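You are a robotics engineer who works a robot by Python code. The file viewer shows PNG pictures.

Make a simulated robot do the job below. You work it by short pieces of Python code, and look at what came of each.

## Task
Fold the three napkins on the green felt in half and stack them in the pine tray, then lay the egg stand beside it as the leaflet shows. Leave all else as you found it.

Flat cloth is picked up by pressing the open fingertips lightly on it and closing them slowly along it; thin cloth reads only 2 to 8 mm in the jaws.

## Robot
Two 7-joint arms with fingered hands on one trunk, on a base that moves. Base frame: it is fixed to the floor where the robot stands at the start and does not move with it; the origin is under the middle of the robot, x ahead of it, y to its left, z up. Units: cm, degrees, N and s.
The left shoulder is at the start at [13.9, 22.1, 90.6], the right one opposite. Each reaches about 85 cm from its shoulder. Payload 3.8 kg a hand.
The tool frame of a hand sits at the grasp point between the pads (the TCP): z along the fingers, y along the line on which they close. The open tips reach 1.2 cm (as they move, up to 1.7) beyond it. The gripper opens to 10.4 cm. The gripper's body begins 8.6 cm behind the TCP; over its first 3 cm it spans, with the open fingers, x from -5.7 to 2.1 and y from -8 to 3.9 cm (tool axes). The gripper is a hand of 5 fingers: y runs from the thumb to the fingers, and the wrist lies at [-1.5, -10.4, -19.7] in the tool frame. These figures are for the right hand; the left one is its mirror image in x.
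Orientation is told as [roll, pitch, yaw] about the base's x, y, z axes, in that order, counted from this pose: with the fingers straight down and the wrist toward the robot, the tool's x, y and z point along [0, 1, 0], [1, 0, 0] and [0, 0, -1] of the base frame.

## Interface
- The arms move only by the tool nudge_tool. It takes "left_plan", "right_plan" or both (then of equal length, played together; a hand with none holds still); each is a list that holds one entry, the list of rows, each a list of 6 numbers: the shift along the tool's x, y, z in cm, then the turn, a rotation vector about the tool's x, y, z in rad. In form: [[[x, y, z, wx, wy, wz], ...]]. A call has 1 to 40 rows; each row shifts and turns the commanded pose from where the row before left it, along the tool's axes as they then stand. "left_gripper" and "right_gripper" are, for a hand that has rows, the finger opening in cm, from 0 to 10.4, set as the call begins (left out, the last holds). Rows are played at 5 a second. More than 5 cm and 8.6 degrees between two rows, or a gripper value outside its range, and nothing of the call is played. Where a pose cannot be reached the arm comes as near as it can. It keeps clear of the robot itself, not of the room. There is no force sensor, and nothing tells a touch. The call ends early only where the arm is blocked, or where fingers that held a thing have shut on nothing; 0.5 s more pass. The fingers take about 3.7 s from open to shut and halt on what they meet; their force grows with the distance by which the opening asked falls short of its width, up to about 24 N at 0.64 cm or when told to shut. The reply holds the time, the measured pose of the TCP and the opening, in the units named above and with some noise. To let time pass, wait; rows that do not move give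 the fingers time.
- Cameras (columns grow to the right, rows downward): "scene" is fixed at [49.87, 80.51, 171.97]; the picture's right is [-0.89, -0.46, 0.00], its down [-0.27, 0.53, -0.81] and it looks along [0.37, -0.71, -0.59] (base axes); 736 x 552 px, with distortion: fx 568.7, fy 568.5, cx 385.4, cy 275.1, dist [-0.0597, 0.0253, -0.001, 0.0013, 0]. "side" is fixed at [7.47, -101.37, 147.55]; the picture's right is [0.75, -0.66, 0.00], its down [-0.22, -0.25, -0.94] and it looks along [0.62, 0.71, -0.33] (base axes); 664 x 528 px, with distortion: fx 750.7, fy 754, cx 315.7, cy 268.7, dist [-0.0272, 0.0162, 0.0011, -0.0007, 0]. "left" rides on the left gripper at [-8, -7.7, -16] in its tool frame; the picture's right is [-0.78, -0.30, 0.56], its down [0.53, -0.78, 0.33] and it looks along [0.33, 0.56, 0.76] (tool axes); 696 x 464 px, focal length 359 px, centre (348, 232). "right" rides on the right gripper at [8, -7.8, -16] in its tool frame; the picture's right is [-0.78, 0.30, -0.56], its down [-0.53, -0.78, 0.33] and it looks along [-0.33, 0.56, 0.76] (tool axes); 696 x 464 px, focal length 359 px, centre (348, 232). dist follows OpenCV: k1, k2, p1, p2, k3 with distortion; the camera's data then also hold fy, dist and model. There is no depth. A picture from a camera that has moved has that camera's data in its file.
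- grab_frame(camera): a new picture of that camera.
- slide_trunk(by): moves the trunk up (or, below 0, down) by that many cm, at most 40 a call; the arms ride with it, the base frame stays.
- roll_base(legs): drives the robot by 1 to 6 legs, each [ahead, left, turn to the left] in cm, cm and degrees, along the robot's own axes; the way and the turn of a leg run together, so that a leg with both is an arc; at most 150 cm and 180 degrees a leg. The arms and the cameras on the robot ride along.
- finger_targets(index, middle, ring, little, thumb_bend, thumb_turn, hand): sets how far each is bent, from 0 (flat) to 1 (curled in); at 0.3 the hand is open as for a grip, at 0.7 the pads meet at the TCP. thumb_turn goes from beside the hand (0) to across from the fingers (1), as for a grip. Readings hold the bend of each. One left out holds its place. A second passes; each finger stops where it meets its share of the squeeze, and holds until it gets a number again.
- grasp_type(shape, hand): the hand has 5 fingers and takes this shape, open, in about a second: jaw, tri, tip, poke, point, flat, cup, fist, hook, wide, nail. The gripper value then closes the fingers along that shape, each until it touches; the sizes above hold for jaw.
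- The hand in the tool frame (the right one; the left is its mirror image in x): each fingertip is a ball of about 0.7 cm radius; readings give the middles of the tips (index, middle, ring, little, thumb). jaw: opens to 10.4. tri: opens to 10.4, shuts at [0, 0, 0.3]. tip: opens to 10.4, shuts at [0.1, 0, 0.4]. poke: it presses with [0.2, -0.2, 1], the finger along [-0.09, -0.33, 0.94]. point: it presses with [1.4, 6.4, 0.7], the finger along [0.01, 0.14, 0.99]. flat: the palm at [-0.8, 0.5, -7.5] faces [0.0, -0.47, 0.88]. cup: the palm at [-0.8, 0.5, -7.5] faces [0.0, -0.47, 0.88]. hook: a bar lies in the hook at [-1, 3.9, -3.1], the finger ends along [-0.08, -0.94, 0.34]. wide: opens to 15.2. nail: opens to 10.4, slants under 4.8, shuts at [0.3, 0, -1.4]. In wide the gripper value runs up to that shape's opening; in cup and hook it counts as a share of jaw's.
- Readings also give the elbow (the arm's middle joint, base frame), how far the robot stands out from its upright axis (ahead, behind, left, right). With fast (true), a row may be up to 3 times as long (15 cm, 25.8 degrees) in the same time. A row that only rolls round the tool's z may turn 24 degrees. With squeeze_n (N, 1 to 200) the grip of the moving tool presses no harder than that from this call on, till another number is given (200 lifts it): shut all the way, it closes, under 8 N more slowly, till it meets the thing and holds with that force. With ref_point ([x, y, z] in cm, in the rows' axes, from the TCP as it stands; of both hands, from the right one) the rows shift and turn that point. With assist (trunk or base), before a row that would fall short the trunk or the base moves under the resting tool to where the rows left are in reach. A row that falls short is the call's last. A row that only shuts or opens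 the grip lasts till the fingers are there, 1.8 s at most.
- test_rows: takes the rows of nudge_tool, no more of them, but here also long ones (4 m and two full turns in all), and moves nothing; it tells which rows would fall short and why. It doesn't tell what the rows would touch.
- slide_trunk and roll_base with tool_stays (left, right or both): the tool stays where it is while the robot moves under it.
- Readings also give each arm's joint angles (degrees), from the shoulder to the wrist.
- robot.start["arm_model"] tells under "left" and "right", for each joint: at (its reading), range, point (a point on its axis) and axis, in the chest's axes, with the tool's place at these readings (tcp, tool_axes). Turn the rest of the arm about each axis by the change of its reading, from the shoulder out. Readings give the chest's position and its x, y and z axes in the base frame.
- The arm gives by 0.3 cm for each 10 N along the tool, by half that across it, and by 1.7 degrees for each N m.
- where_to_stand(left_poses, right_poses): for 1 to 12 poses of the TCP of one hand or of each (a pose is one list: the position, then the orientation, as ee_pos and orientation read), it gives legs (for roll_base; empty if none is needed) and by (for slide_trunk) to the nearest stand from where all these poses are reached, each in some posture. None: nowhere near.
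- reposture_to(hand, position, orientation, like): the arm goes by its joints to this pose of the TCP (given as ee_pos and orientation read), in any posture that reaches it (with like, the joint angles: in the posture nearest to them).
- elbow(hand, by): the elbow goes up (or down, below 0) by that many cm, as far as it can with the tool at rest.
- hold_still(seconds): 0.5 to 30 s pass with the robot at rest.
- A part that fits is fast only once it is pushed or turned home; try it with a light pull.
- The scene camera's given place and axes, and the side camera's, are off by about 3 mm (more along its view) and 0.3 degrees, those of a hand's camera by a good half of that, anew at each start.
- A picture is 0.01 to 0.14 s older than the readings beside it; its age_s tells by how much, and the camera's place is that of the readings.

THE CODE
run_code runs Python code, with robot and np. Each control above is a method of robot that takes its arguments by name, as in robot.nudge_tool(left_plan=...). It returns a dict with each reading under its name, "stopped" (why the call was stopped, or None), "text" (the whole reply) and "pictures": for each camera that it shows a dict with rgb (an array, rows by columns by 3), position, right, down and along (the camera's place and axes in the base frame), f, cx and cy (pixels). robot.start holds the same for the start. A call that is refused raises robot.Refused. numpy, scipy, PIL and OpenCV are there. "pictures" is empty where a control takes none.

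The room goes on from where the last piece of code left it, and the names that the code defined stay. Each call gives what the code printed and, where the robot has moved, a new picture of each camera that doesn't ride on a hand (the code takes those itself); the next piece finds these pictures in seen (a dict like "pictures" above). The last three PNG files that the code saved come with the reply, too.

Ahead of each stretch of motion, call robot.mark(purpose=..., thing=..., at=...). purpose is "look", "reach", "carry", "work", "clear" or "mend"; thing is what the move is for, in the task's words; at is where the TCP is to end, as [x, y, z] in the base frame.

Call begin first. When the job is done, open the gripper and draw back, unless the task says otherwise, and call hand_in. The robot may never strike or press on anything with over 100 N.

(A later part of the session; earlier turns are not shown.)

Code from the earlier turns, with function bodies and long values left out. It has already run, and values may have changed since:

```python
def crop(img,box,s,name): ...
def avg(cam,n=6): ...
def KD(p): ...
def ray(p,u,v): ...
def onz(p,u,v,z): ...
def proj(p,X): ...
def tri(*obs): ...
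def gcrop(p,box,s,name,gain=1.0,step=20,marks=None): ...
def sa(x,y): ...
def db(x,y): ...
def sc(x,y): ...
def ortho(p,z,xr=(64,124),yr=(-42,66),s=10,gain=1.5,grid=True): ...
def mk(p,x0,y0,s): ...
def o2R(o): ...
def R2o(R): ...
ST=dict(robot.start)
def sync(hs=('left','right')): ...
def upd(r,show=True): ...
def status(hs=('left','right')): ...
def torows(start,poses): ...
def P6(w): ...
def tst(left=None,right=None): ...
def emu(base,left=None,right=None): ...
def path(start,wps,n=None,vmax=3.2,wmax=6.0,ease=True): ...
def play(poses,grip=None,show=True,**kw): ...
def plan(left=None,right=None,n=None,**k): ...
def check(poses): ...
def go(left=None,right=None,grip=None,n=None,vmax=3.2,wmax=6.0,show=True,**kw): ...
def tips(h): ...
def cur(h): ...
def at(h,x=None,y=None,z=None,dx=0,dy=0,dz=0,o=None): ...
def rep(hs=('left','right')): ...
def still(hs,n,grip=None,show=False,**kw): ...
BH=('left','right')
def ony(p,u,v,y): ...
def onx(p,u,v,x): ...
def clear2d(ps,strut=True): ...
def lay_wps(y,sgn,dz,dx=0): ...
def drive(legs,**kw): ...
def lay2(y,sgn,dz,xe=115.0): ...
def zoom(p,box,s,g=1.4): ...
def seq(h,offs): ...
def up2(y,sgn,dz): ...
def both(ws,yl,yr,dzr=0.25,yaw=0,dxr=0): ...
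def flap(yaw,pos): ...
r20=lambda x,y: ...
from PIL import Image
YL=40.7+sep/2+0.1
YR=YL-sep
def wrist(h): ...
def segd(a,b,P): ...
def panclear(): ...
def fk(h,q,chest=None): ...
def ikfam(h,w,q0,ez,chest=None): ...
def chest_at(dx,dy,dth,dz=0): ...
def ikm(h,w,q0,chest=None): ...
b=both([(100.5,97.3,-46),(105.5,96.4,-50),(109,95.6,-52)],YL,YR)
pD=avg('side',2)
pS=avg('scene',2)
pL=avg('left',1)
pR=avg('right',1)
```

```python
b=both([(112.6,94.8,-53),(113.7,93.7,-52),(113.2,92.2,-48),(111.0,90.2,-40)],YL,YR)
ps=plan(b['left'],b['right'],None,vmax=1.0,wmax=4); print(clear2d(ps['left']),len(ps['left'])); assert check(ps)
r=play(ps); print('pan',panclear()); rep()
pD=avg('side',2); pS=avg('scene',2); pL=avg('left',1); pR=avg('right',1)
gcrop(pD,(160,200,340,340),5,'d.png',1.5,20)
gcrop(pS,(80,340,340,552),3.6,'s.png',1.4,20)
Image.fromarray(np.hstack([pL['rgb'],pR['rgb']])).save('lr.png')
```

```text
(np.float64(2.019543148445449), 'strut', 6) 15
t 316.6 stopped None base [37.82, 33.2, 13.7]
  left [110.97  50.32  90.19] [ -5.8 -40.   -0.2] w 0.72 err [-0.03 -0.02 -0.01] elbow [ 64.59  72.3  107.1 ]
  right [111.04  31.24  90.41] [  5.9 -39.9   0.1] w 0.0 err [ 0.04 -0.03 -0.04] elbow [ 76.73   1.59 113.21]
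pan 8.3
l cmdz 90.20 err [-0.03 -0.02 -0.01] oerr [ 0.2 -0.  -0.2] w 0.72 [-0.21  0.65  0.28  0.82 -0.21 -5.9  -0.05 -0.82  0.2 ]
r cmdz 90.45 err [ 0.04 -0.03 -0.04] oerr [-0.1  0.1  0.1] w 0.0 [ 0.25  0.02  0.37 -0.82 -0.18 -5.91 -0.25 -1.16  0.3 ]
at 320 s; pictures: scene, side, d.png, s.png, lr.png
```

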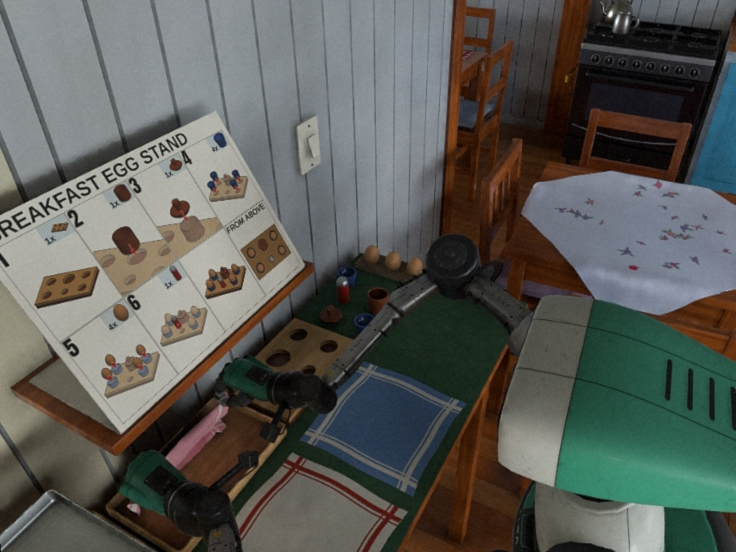

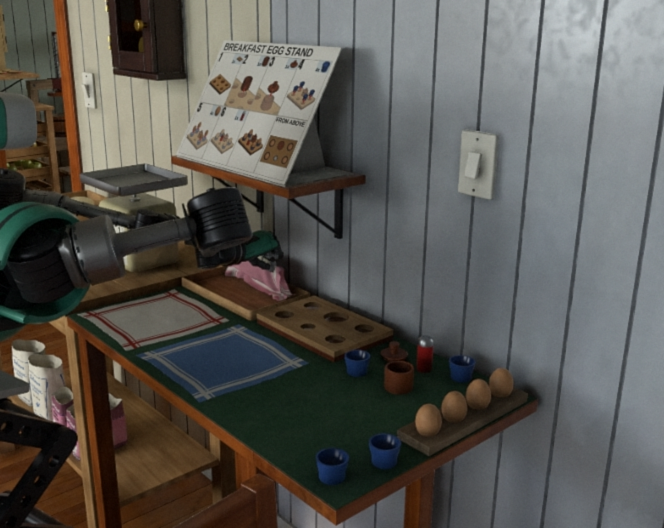

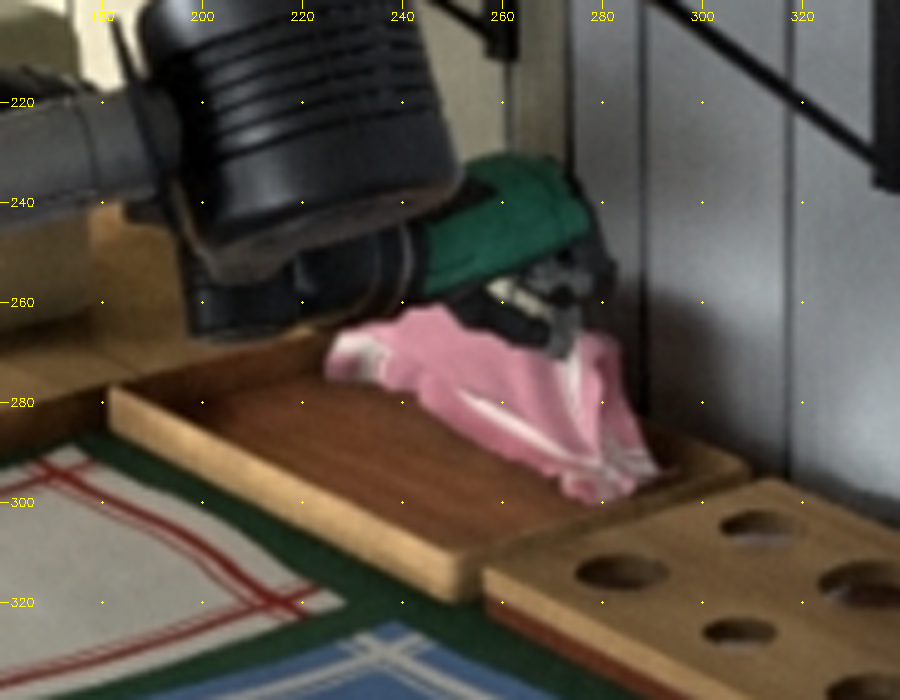

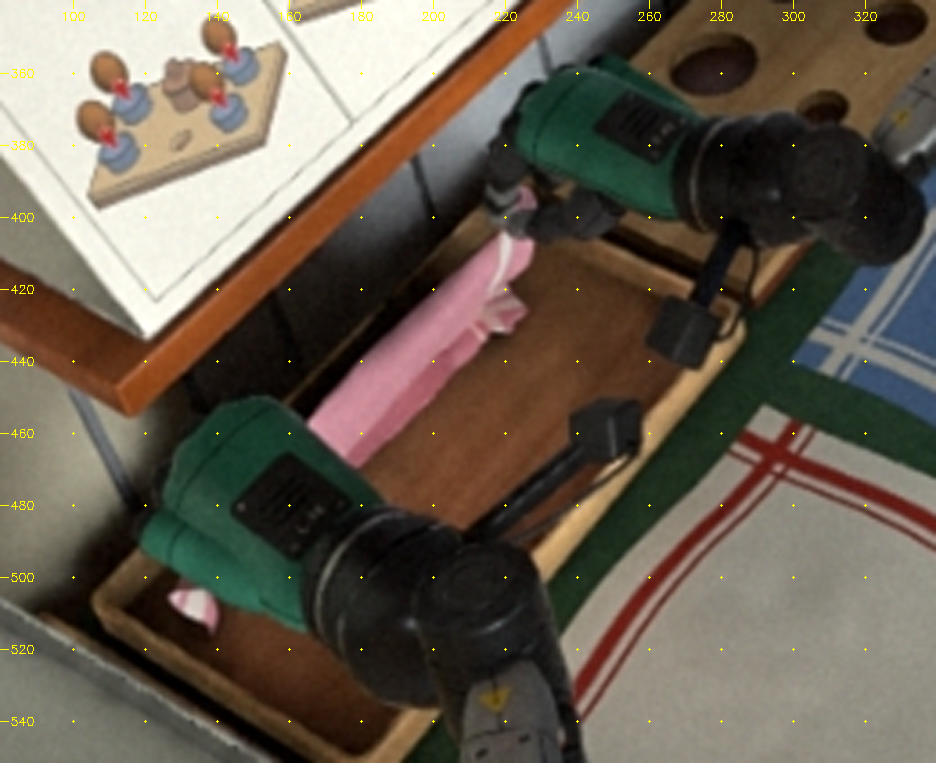

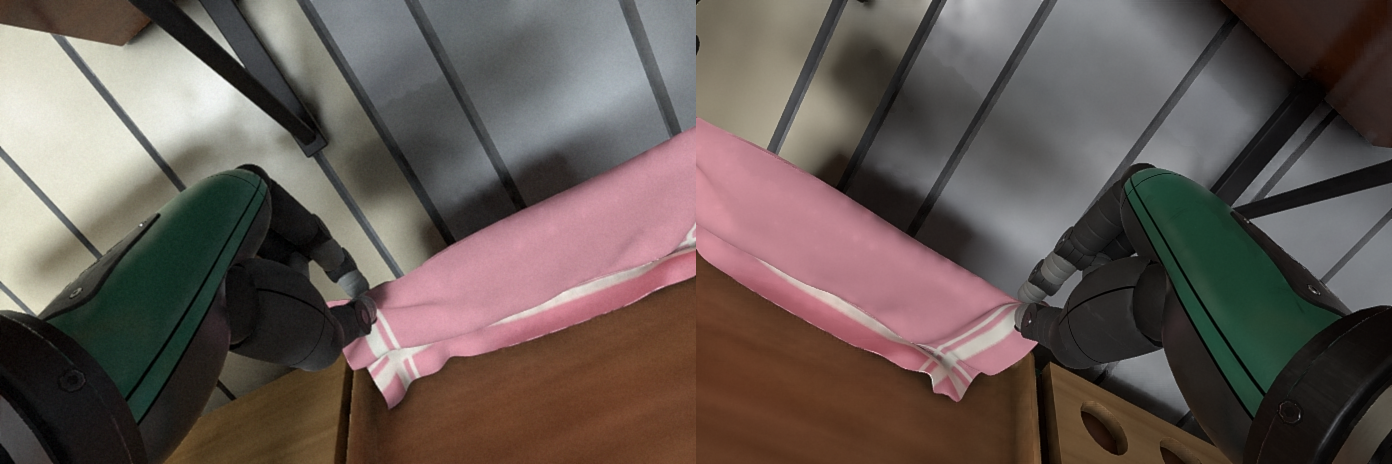

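```python
for u,v in ((390,408),(411,378),(445,358),(480,353),(550,333),(620,303),(695,277)): print('L',np.round(onz(pL,u,v,80.7),1))
for u,v in ((262,402),(237,388),(225,374),(160,350),(80,306),(5,258)): print('R',np.round(onz(pR,u,v,80.7),1))
print(tri((pR,262,402),(pS,226,427)), tri((pL,390,408),(pS,138.5,515.5)))
for y in (27,29,31): print(np.round(ony(pD,295,294,y),1))
```

```text
L [113.3  53.8  80.7]
L [115.1  52.   80.7]
L [115.5  49.2  80.7]
L [114.5  46.8  80.7]
L [113.6  42.4  80.7]
L [113.6  38.2  80.7]
L [113.1  34.5  80.7]
R [112.5  30.8  80.7]
R [112.7  32.6  80.7]
R [113.4  33.6  80.7]
R [113.1  37.9  80.7]
R [113.8  43.1  80.7]
R [114.8  48.   80.7]
(array([110.87,  31.4 ,  82.2 ]), [0.06, 0.06]) (array([112.17,  53.32,  81.63]), [0.05, 0.05])
[114.   27.   82.9]
[115.7  29.   81.9]
[117.3  31.   80.8]
at 320 s; pictures: none, as the robot has not moved
```

```python
def both2(ws,yl,yr):
    return dict(left=[[x,yl,z,-6,p,0] for x,z,p,d in ws],right=[[x,yr,z+d,6,p,0] for x,z,p,d in ws])
b=both2([(113.0,93.2,-53,1.0),(116.0,93.2,-63,1.3)],YL,YR)
ps=plan(b['left'],b['right'],None,vmax=1.2,wmax=4); print(clear2d(ps['left']),len(ps['left'])); assert check(ps)
assert clear2d(ps['left'])[0]>1.8
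r=play(ps); print('pan',panclear()); rep()
pD=avg('side',2); pS=avg('scene',2); pL=avg('left',1); pR=avg('right',1)
gcrop(pD,(160,200,340,340),5,'d.png',1.5,20)
gcrop(pS,(80,340,340,552),3.6,'s.png',1.4,20)
Image.fromarray(np.hstack([pL['rgb'],pR['rgb']])).save('lr.png')
```

```text
(np.float64(2.8365228286980417), 'strut', 9) 10
t 326.6 stopped None base [37.82, 33.2, 13.7]
  left [116.    50.35  93.16] [ -5.9 -62.9  -0.2] w 0.72 err [ 0.    0.02 -0.04] elbow [ 65.6   68.68 100.71]
  right [116.05  31.19  94.5 ] [  6.  -63.   -0.2] w 0.0 err [ 0.05 -0.07  0.  ] elbow [ 78.    4.1 110.7]
pan 11.9
l cmdz 93.20 err [ 0.    0.02 -0.04] oerr [ 0.1  0.1 -0.2] w 0.72 [-0.21  0.65  0.28  0.82 -0.21 -5.9  -0.05 -0.82  0.2 ]
r cmdz 94.50 err [ 0.05 -0.07  0.  ] oerr [-0.  -0.  -0.2] w 0.0 [ 0.25  0.02  0.37 -0.82 -0.18 -5.91 -0.15 -1.22  0.29]
at 327 s; pictures: scene, side, d.png, s.png, lr.png
```

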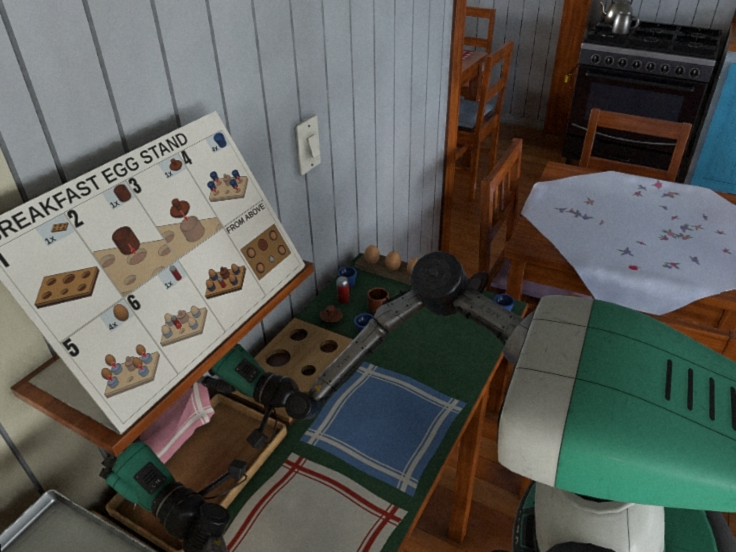

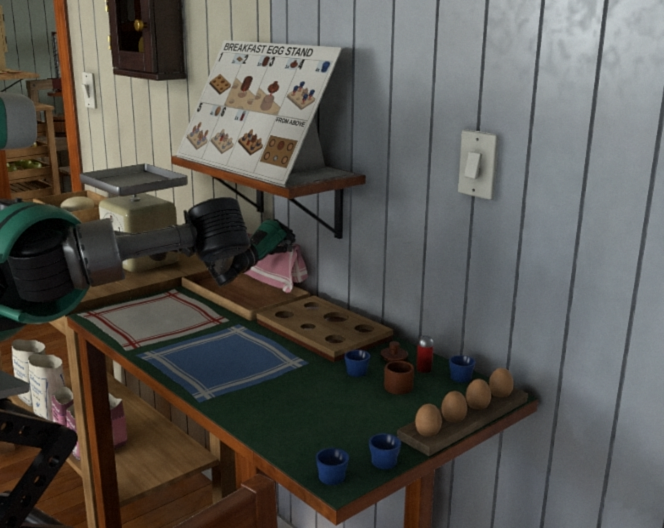

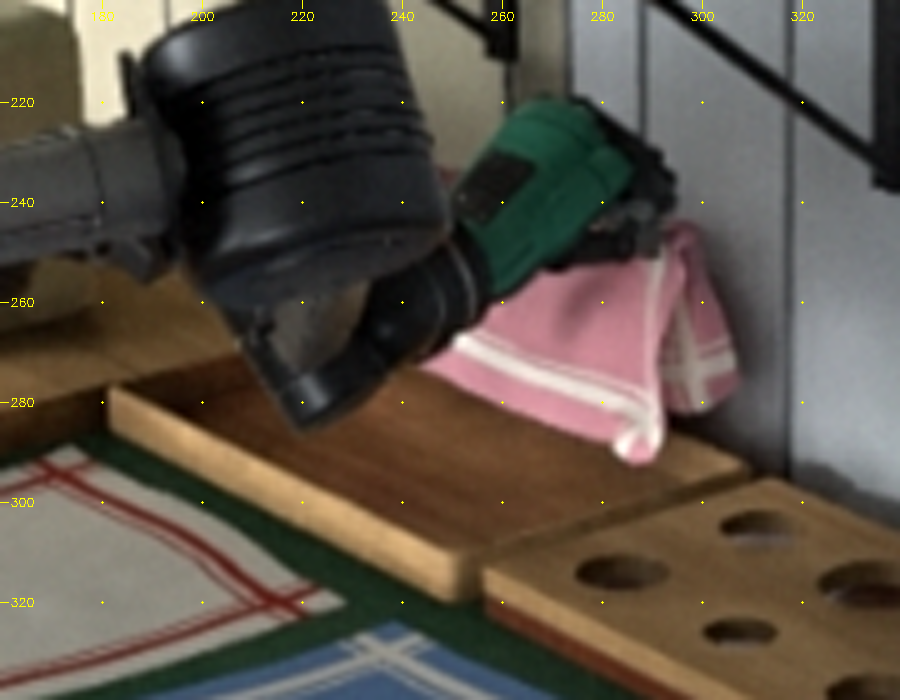

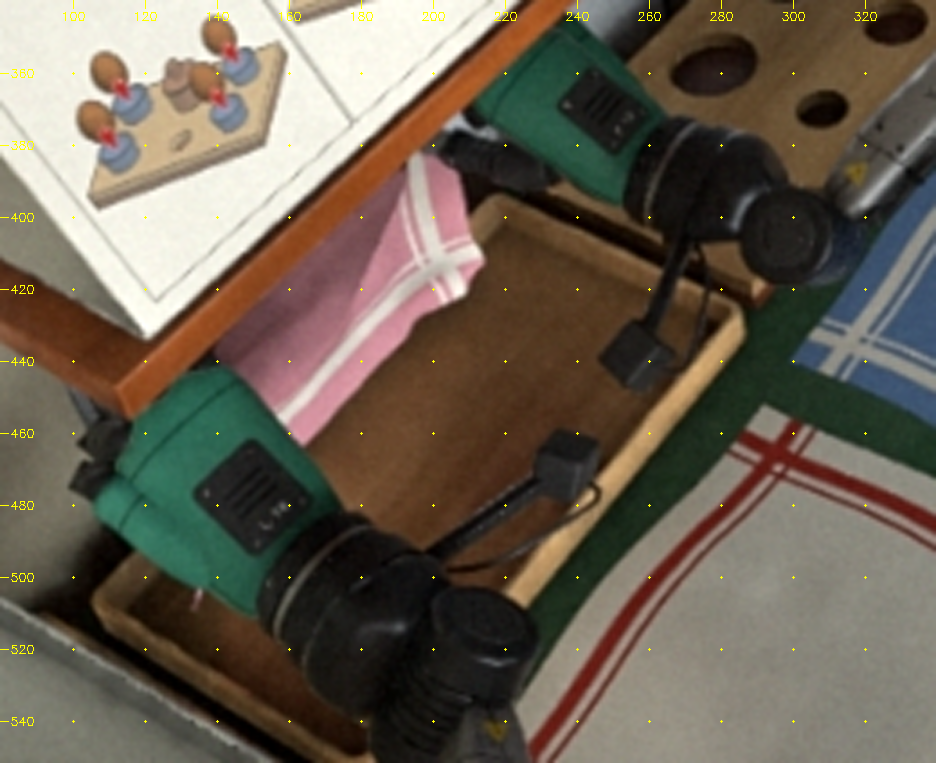

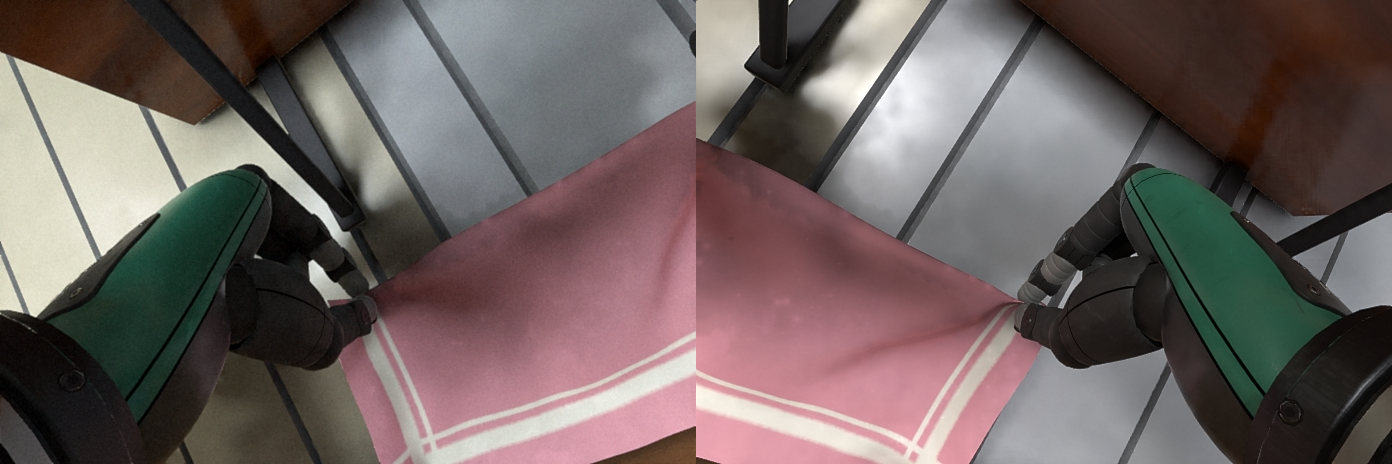

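```python
print(tri((pD,289,292),(pS,214,412)), tri((pD,283,289),(pS,208,423)))
for u,v in ((165,462),(180,445),(195,430)): print([np.round(onx(pS,u,v,x),1) for x in (115.5,116.5,117.5)])
for u,v in ((246,273),(262,282),(282,288)): print([np.round(onx(pD,u,v,x),1) for x in (115.5,116.5,117.5)])
for u,v in ((600,463),(695,424)): print([np.round(onx(pL,u,v,x),1) for x in (115.5,116.5,117.5)])
```

```text
(array([114.9 ,  30.01,  82.5 ]), [0.3, 0.3]) (array([114.64,  32.42,  82.36]), [0.09, 0.09])
[array([115.5,  43.3,  82.3]), array([116.5,  42.7,  80.9]), array([117.5,  42.2,  79.6])]
[array([115.5,  39.2,  82.6]), array([116.5,  38.6,  81.3]), array([117.5,  38. ,  79.9])]
[array([115.5,  35.1,  82.5]), array([116.5,  34.4,  81.2]), array([117.5,  33.7,  79.8])]
[array([115.5,  48.7,  82. ]), array([116.5,  50.1,  81.4]), array([117.5,  51.4,  80.8])]
[array([115.5,  41.9,  81.4]), array([116.5,  43.2,  80.8]), array([117.5,  44.5,  80.2])]
[array([115.5,  33.8,  82.1]), array([116.5,  35. ,  81.5]), array([117.5,  36.3,  80.9])]
[array([115.5,  43.9,  82. ]), array([116.5,  43.9,  81.3]), array([117.5,  43.9,  80.6])]
[array([115.5,  39.9,  82.2]), array([116.5,  39.6,  81.6]), array([117.5,  39.4,  80.9])]
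at 327 s; pictures: none, as the robot has not moved
```

```python
b=both2([(115.3,92.4,-61,1.1),(113.3,91.8,-54,0.9),(110.8,90.6,-44,0.7)],YL,YR)
ps=plan(b['left'],b['right'],None,vmax=0.8,wmax=4); print(clear2d(ps['left']),len(ps['left'])); assert check(ps)
r=play(ps); rep()
pD=avg('side',2); pS=avg('scene',2); pL=avg('left',1); pR=avg('right',1)
gcrop(pD,(160,200,340,340),5,'d.png',1.5,20)
gcrop(pS,(80,340,340,552),3.6,'s.png',1.4,20)
Image.fromarray(np.hstack([pL['rgb'],pR['rgb']])).save('lr.png')
```

```text
(np.float64(2.928760574203922), 'strut', 0) 12
t 330.2 stopped None base [37.82, 33.2, 13.7]
  left [110.83  50.32  90.56] [ -5.8 -44.1  -0.1] w 0.72 err [ 0.03 -0.02 -0.04] elbow [ 64.09  72.87 105.27]
  right [110.85  31.29  91.27] [  5.9 -44.2   0.1] w 0.0 err [ 0.05  0.02 -0.03] elbow [ 76.59   1.4  112.8 ]
l cmdz 90.60 err [ 0.03 -0.02 -0.04] oerr [ 0.2 -0.1 -0.1] w 0.72 [-0.21  0.65  0.28  0.82 -0.21 -5.9  -0.05 -0.82  0.2 ]
r cmdz 91.30 err [ 0.05  0.02 -0.03] oerr [-0.1 -0.2  0.1] w 0.0 [ 0.25  0.02  0.37 -0.82 -0.18 -5.91 -0.19 -1.06  0.31]
at 332 s; pictures: scene, side, d.png, s.png, lr.png
```

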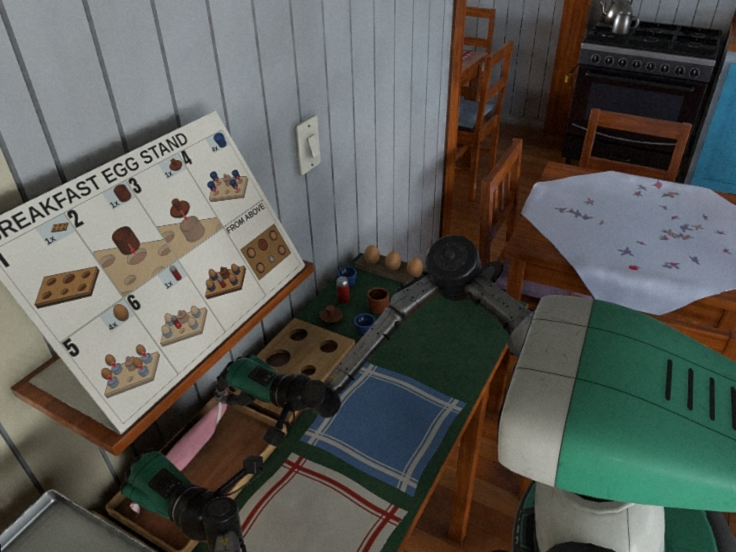

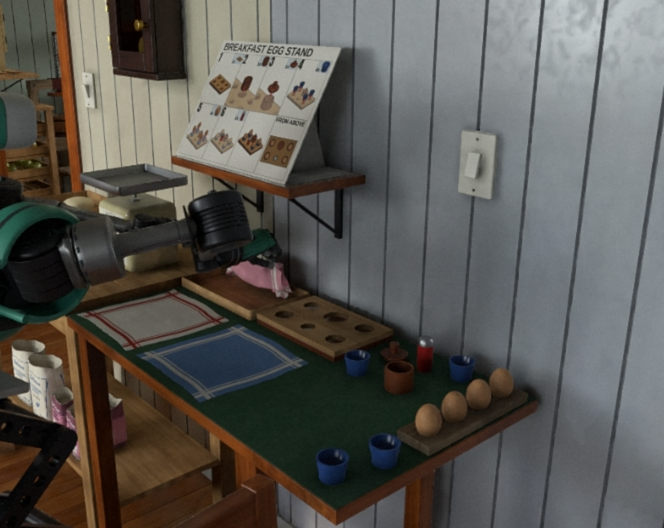

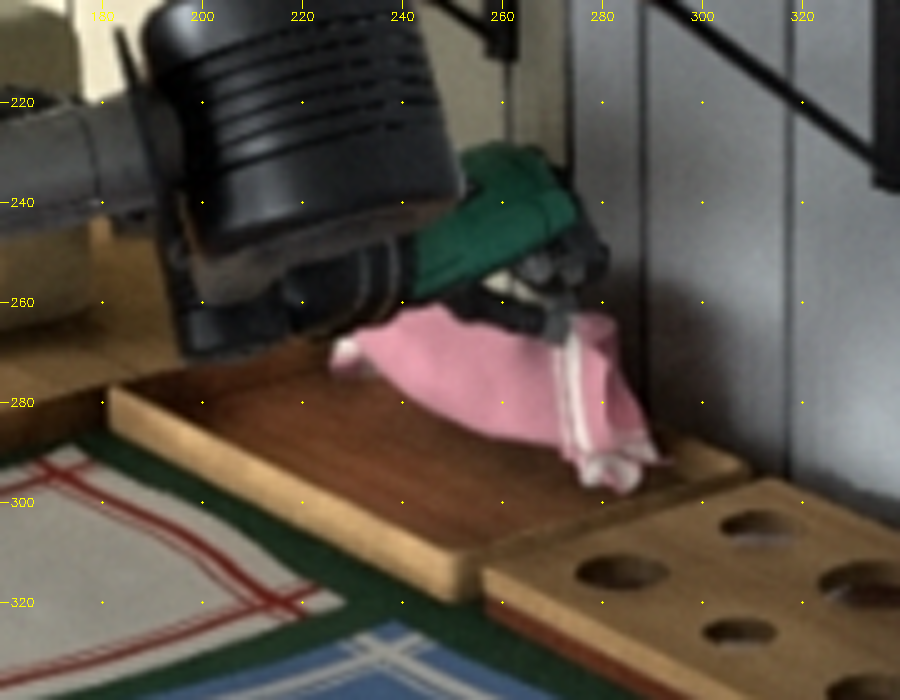

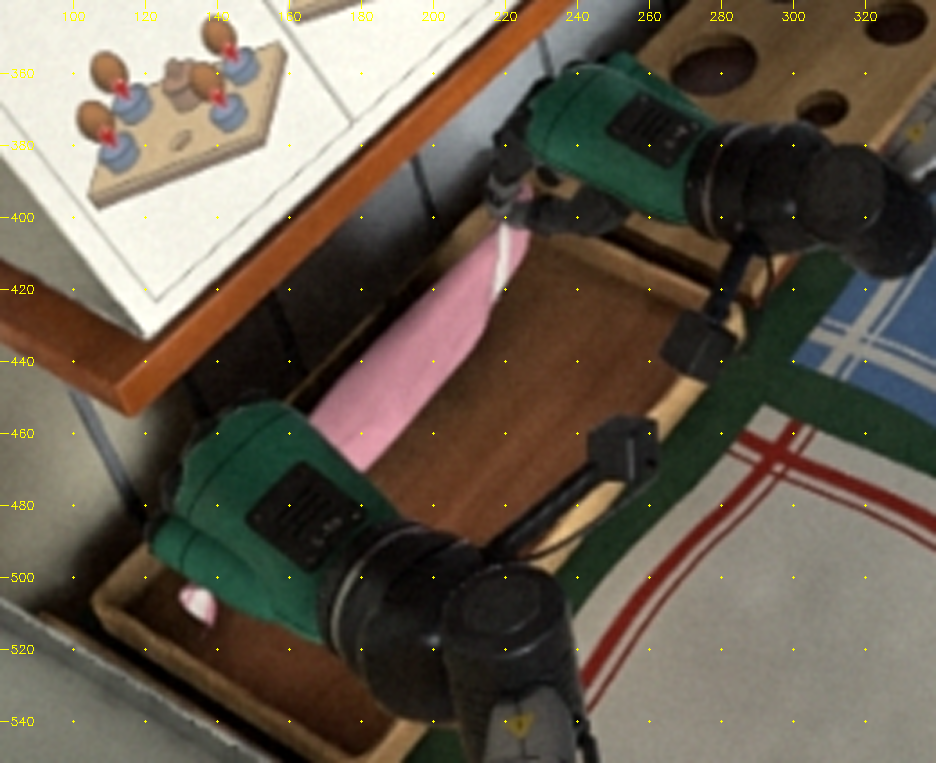

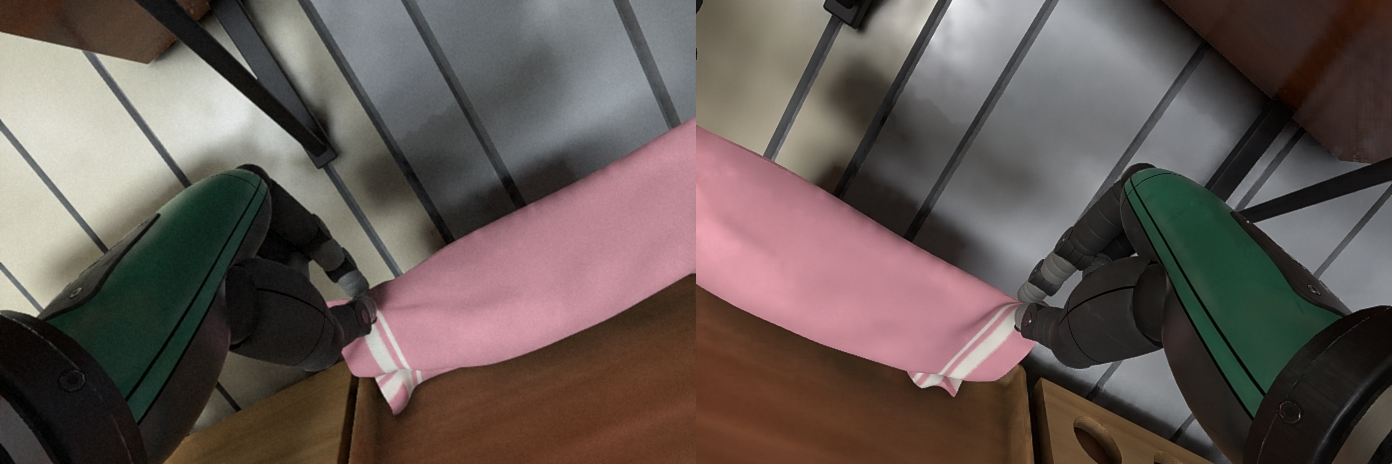

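```python
b=both2([(107.6,89.3,-31,0.7)],YL,YR)
ps=plan(b['left'],b['right'],None,vmax=0.9,wmax=4); assert check(ps)
r=play(ps); rep()
def look4(n=2):
    global pD,pS,pL,pR
    pD=avg('side',n); pS=avg('scene',n); pL=avg('left',1); pR=avg('right',1)
    gcrop(pD,(160,200,340,340),5,'d.png',1.5,20)
    gcrop(pS,(80,340,340,552),3.6,'s.png',1.4,20)
    Image.fromarray(np.hstack([pL['rgb'],pR['rgb']])).save('lr.png')
look4()
```

```text
t 333.7 stopped None base [37.82, 33.2, 13.7]
  left [107.65  50.35  89.24] [ -6.1 -31.1   0.1] w 0.72 err [ 0.05  0.02 -0.06] elbow [ 63.68  73.42 109.59]
  right [107.73  31.23  89.96] [  5.9 -31.2  -0.2] w 0.0 err [ 0.13 -0.04 -0.04] elbow [ 75.79   0.49 114.48]
l cmdz 89.30 err [ 0.05  0.02 -0.06] oerr [-0.1 -0.1  0.1] w 0.72 [-0.21  0.65  0.28  0.82 -0.21 -5.9  -0.05 -0.82  0.2 ]
r cmdz 90.00 err [ 0.13 -0.04 -0.04] oerr [-0.1 -0.2 -0.2] w 0.0 [ 0.23  0.02  0.26 -0.82 -0.18 -5.91 -0.19 -1.06  0.31]
at 337 s; pictures: scene, side, d.png, s.png, lr.png
```

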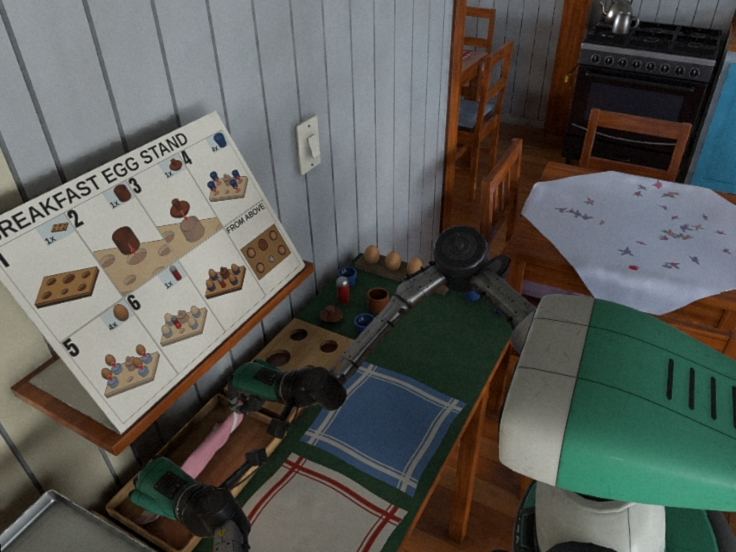

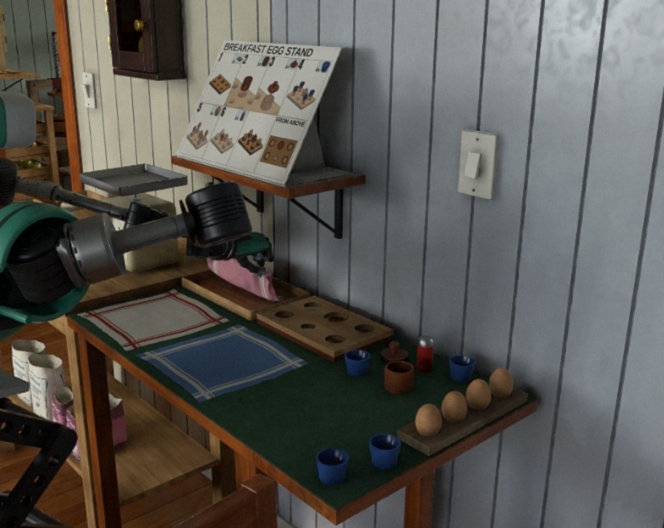

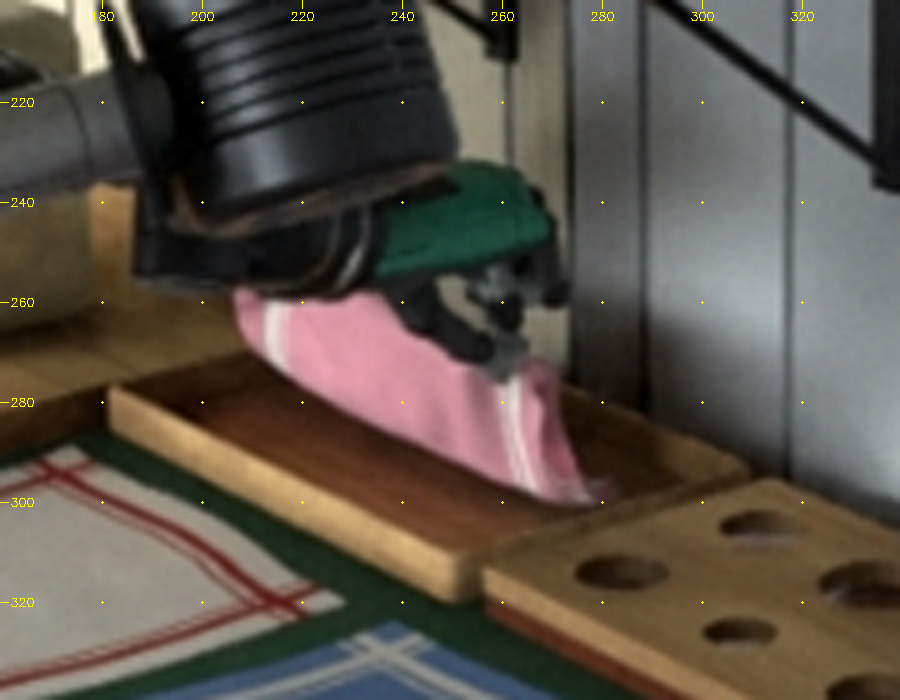

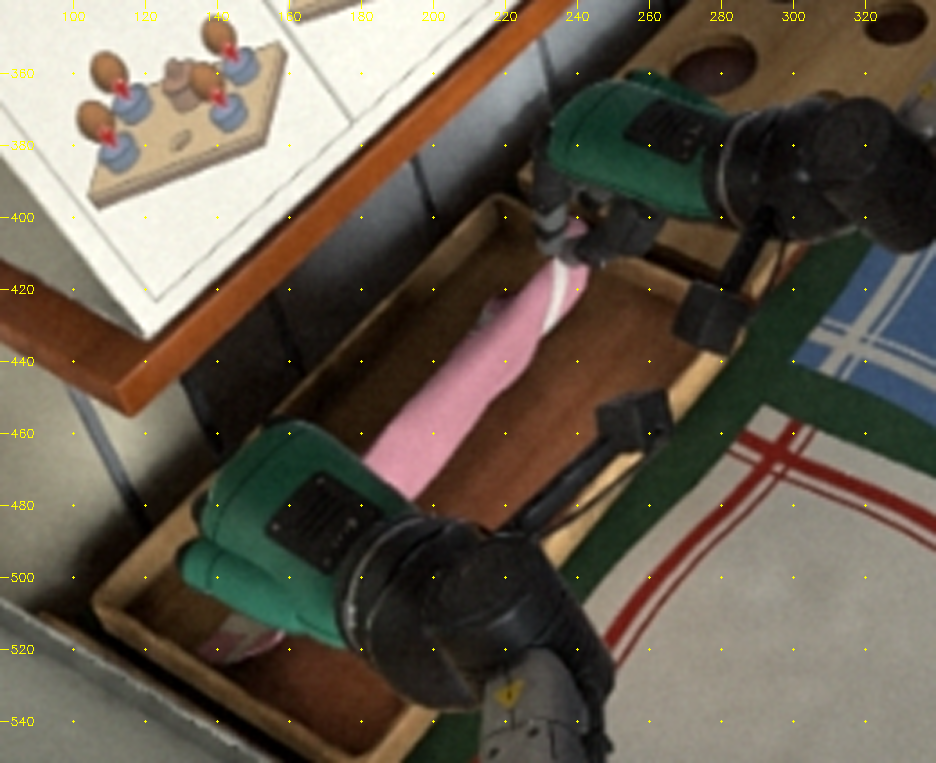

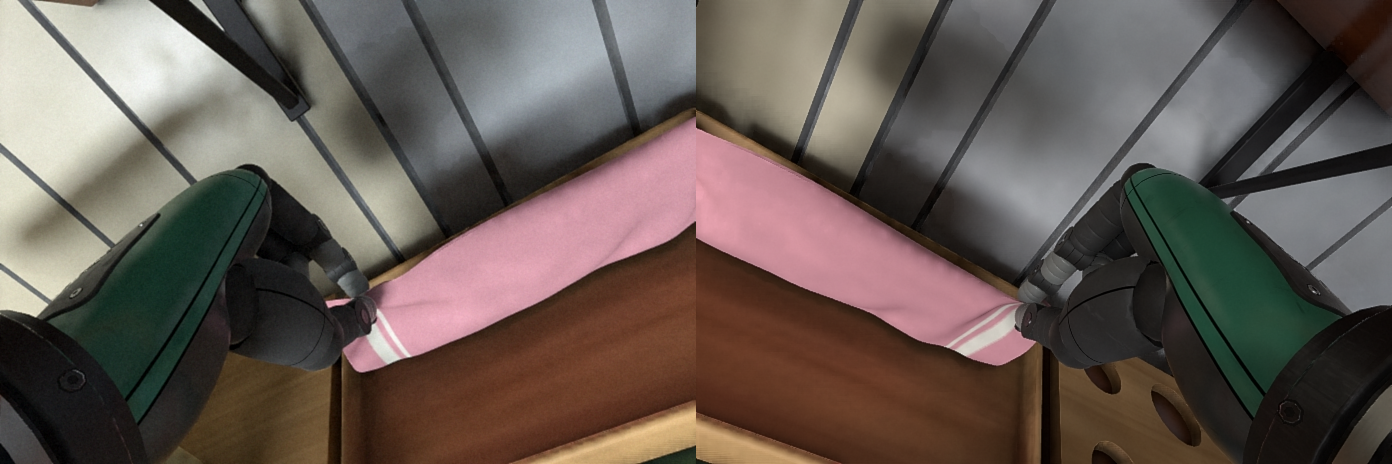

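```python
pS=avg('scene',5); pD=avg('side',5)
Image.fromarray(np.hstack([zoom(pS,(120,495,170,535),10,2.4),zoom(pS,(195,405,245,445),10,2.4)])).save('s.png')
gcrop(pD,(240,260,310,315),12,'d.png',2.0,10)
for u,v in ((135,521),(141,524),(217,422),(210,432)): print(np.round(onz(pS,u,v,80.8),1))
for u,v in ((283,299),(279,296)): print(np.round(onz(pD,u,v,80.8),1))
```

```text
[112.4  54.1  80.8]
[111.1  54.   80.8]
[114.2  30.6  80.8]
[113.8  33.2  80.8]
[113.1  30.5  80.8]
[113.6  32.6  80.8]
at 346 s; pictures: s.png, d.png
```

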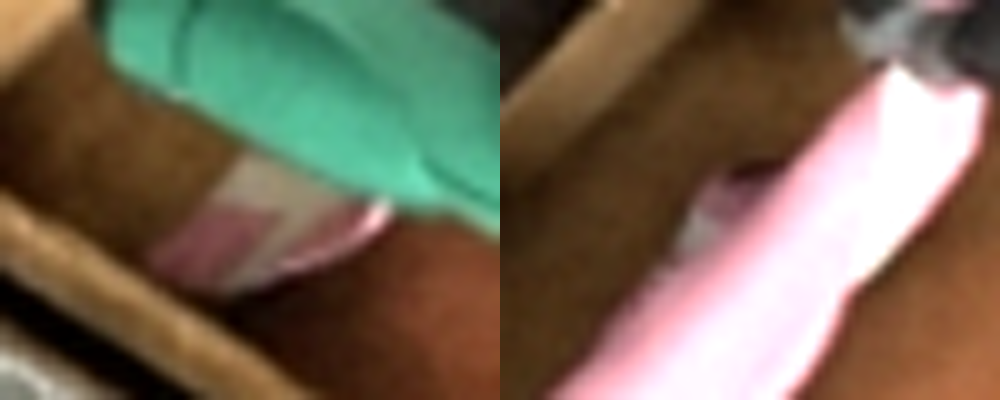

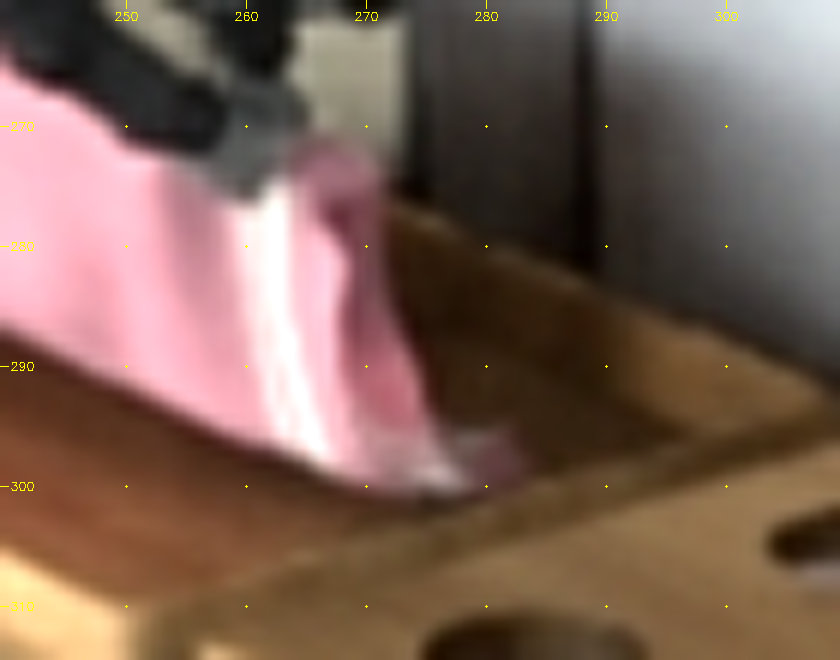

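```python
b=both2([(105.6,86.6,-19,0.6),(103.7,84.3,-6,0.5),(103.0,83.0,2,0.4)],YL,YR)
ps=plan(b['left'],b['right'],None,vmax=1.0,wmax=4); print(clear2d(ps['left'])); assert check(ps)
r=play(ps); rep(); look4()
```

```text
(np.float64(6.245903549661677), 'shelf', 12)
t 352.9 stopped None base [37.82, 33.2, 13.7]
  left [103.01  50.29  83.08] [-6.1  1.8  0.1] w 0.68 err [ 0.01 -0.05  0.08] elbow [ 65.7  69.5 112.3]
  right [103.12  31.22  83.41] [5.9 1.8 0.1] w 0.0 err [ 0.12 -0.05  0.01] elbow [ 76.39   2.   115.1 ]
l cmdz 83.00 err [ 0.01 -0.05  0.08] oerr [-0.1 -0.2  0.1] w 0.68 [-0.21  0.65  0.28  0.82 -0.21 -5.9  -0.05 -0.82  0.2 ]
r cmdz 83.40 err [ 0.12 -0.05  0.01] oerr [-0.1 -0.2  0.1] w 0.0 [ 0.23  0.02  0.26 -0.82 -0.18 -5.91 -0.19 -1.06  0.31]
at 353 s; pictures: scene, side, d.png, s.png, lr.png
```

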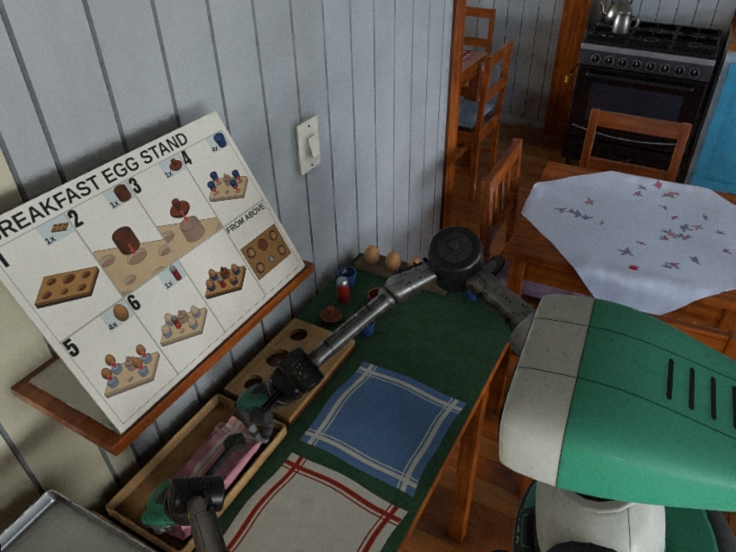

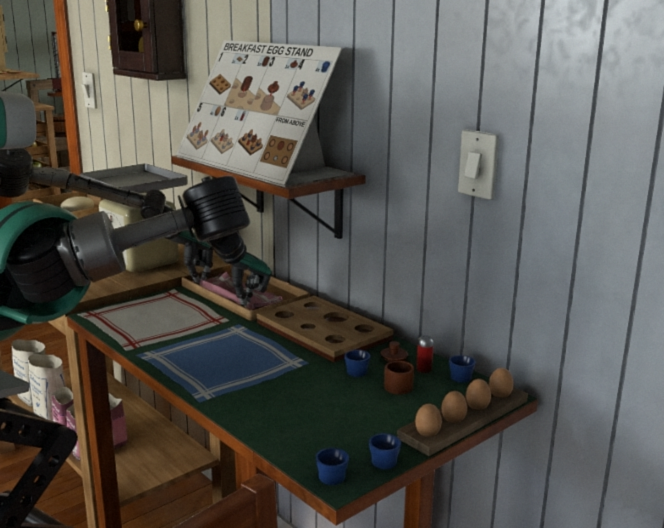

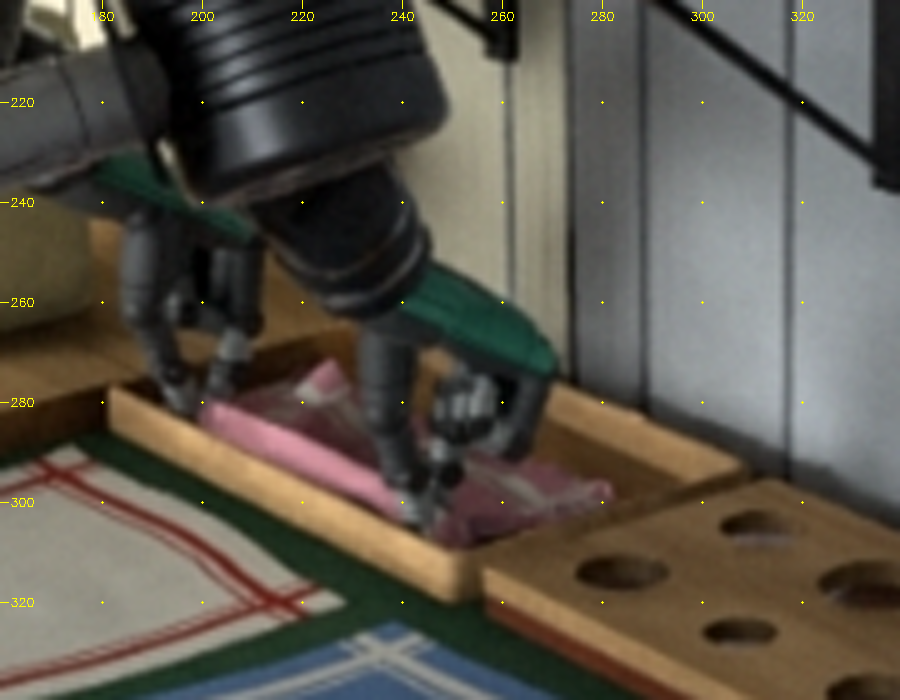

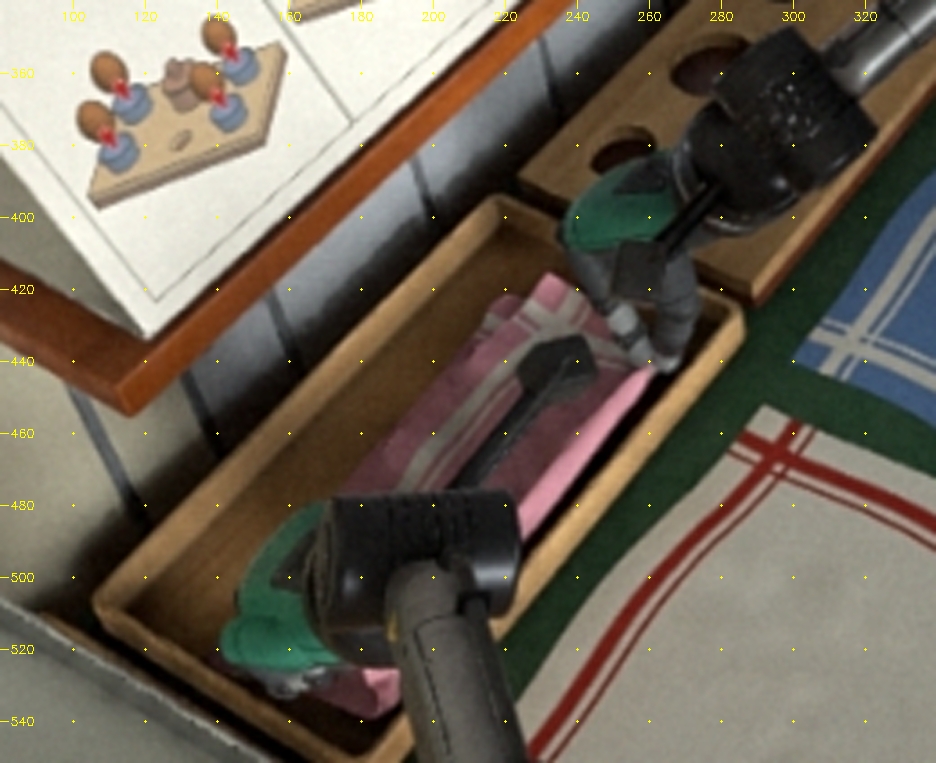

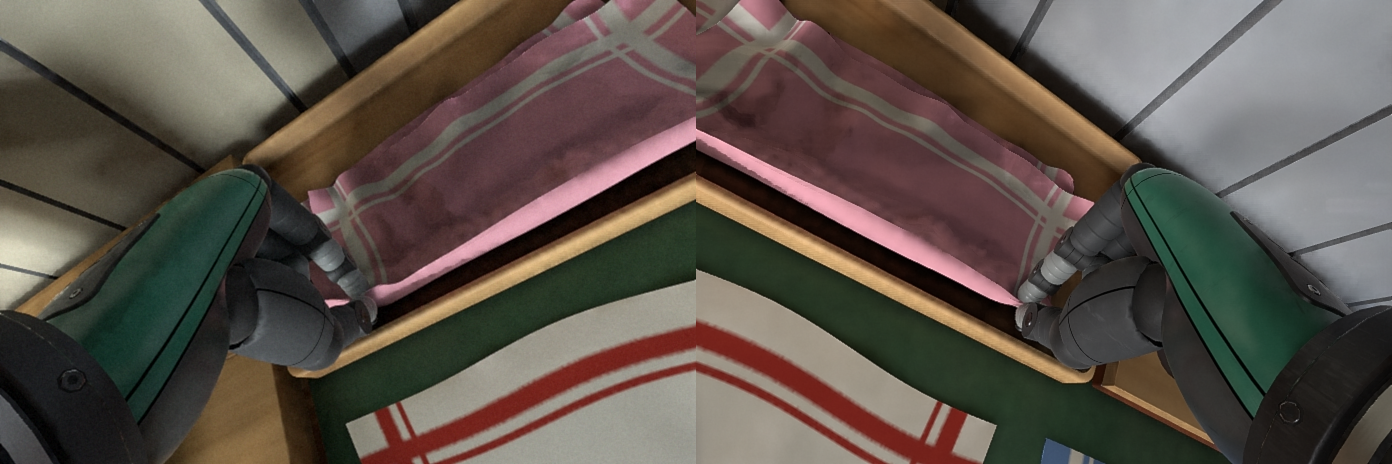

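```python
robot.mark(purpose='clear',thing='pink napkin',at=[102.6,31.2,87.0])
ps={h:seq(h,[(0.05,0,0.05),(0.25,0,0.25),(0.45,0,0.6),(0.5,0,1.0),(0.45,0,1.5)]) for h in BH}
r=play(ps,2.4,False)
r=go(left=[at('left',x=101.5,z=87,o=[-6,-3,0])],right=[at('right',x=101.5,z=87.3,o=[6,-3,0])],n=4,grip=3.4,show=False); rep(); look4()
```

```text
l cmdz 87.00 err [-0.07  0.06 -0.03] oerr [-0.1  0.1  0.2] w 3.23 [-0.04  2.5   0.42  0.95 -0.4  -4.72 -0.04 -2.49  0.25]
r cmdz 87.30 err [ 0.08 -0.02 -0.06] oerr [-0.  -0.1 -0. ] w 3.57 [-0.02  2.38  0.36 -0.82 -0.34 -4.62 -0.02 -2.5   0.3 ]
at 356 s; pictures: scene, side, d.png, s.png, lr.png
```

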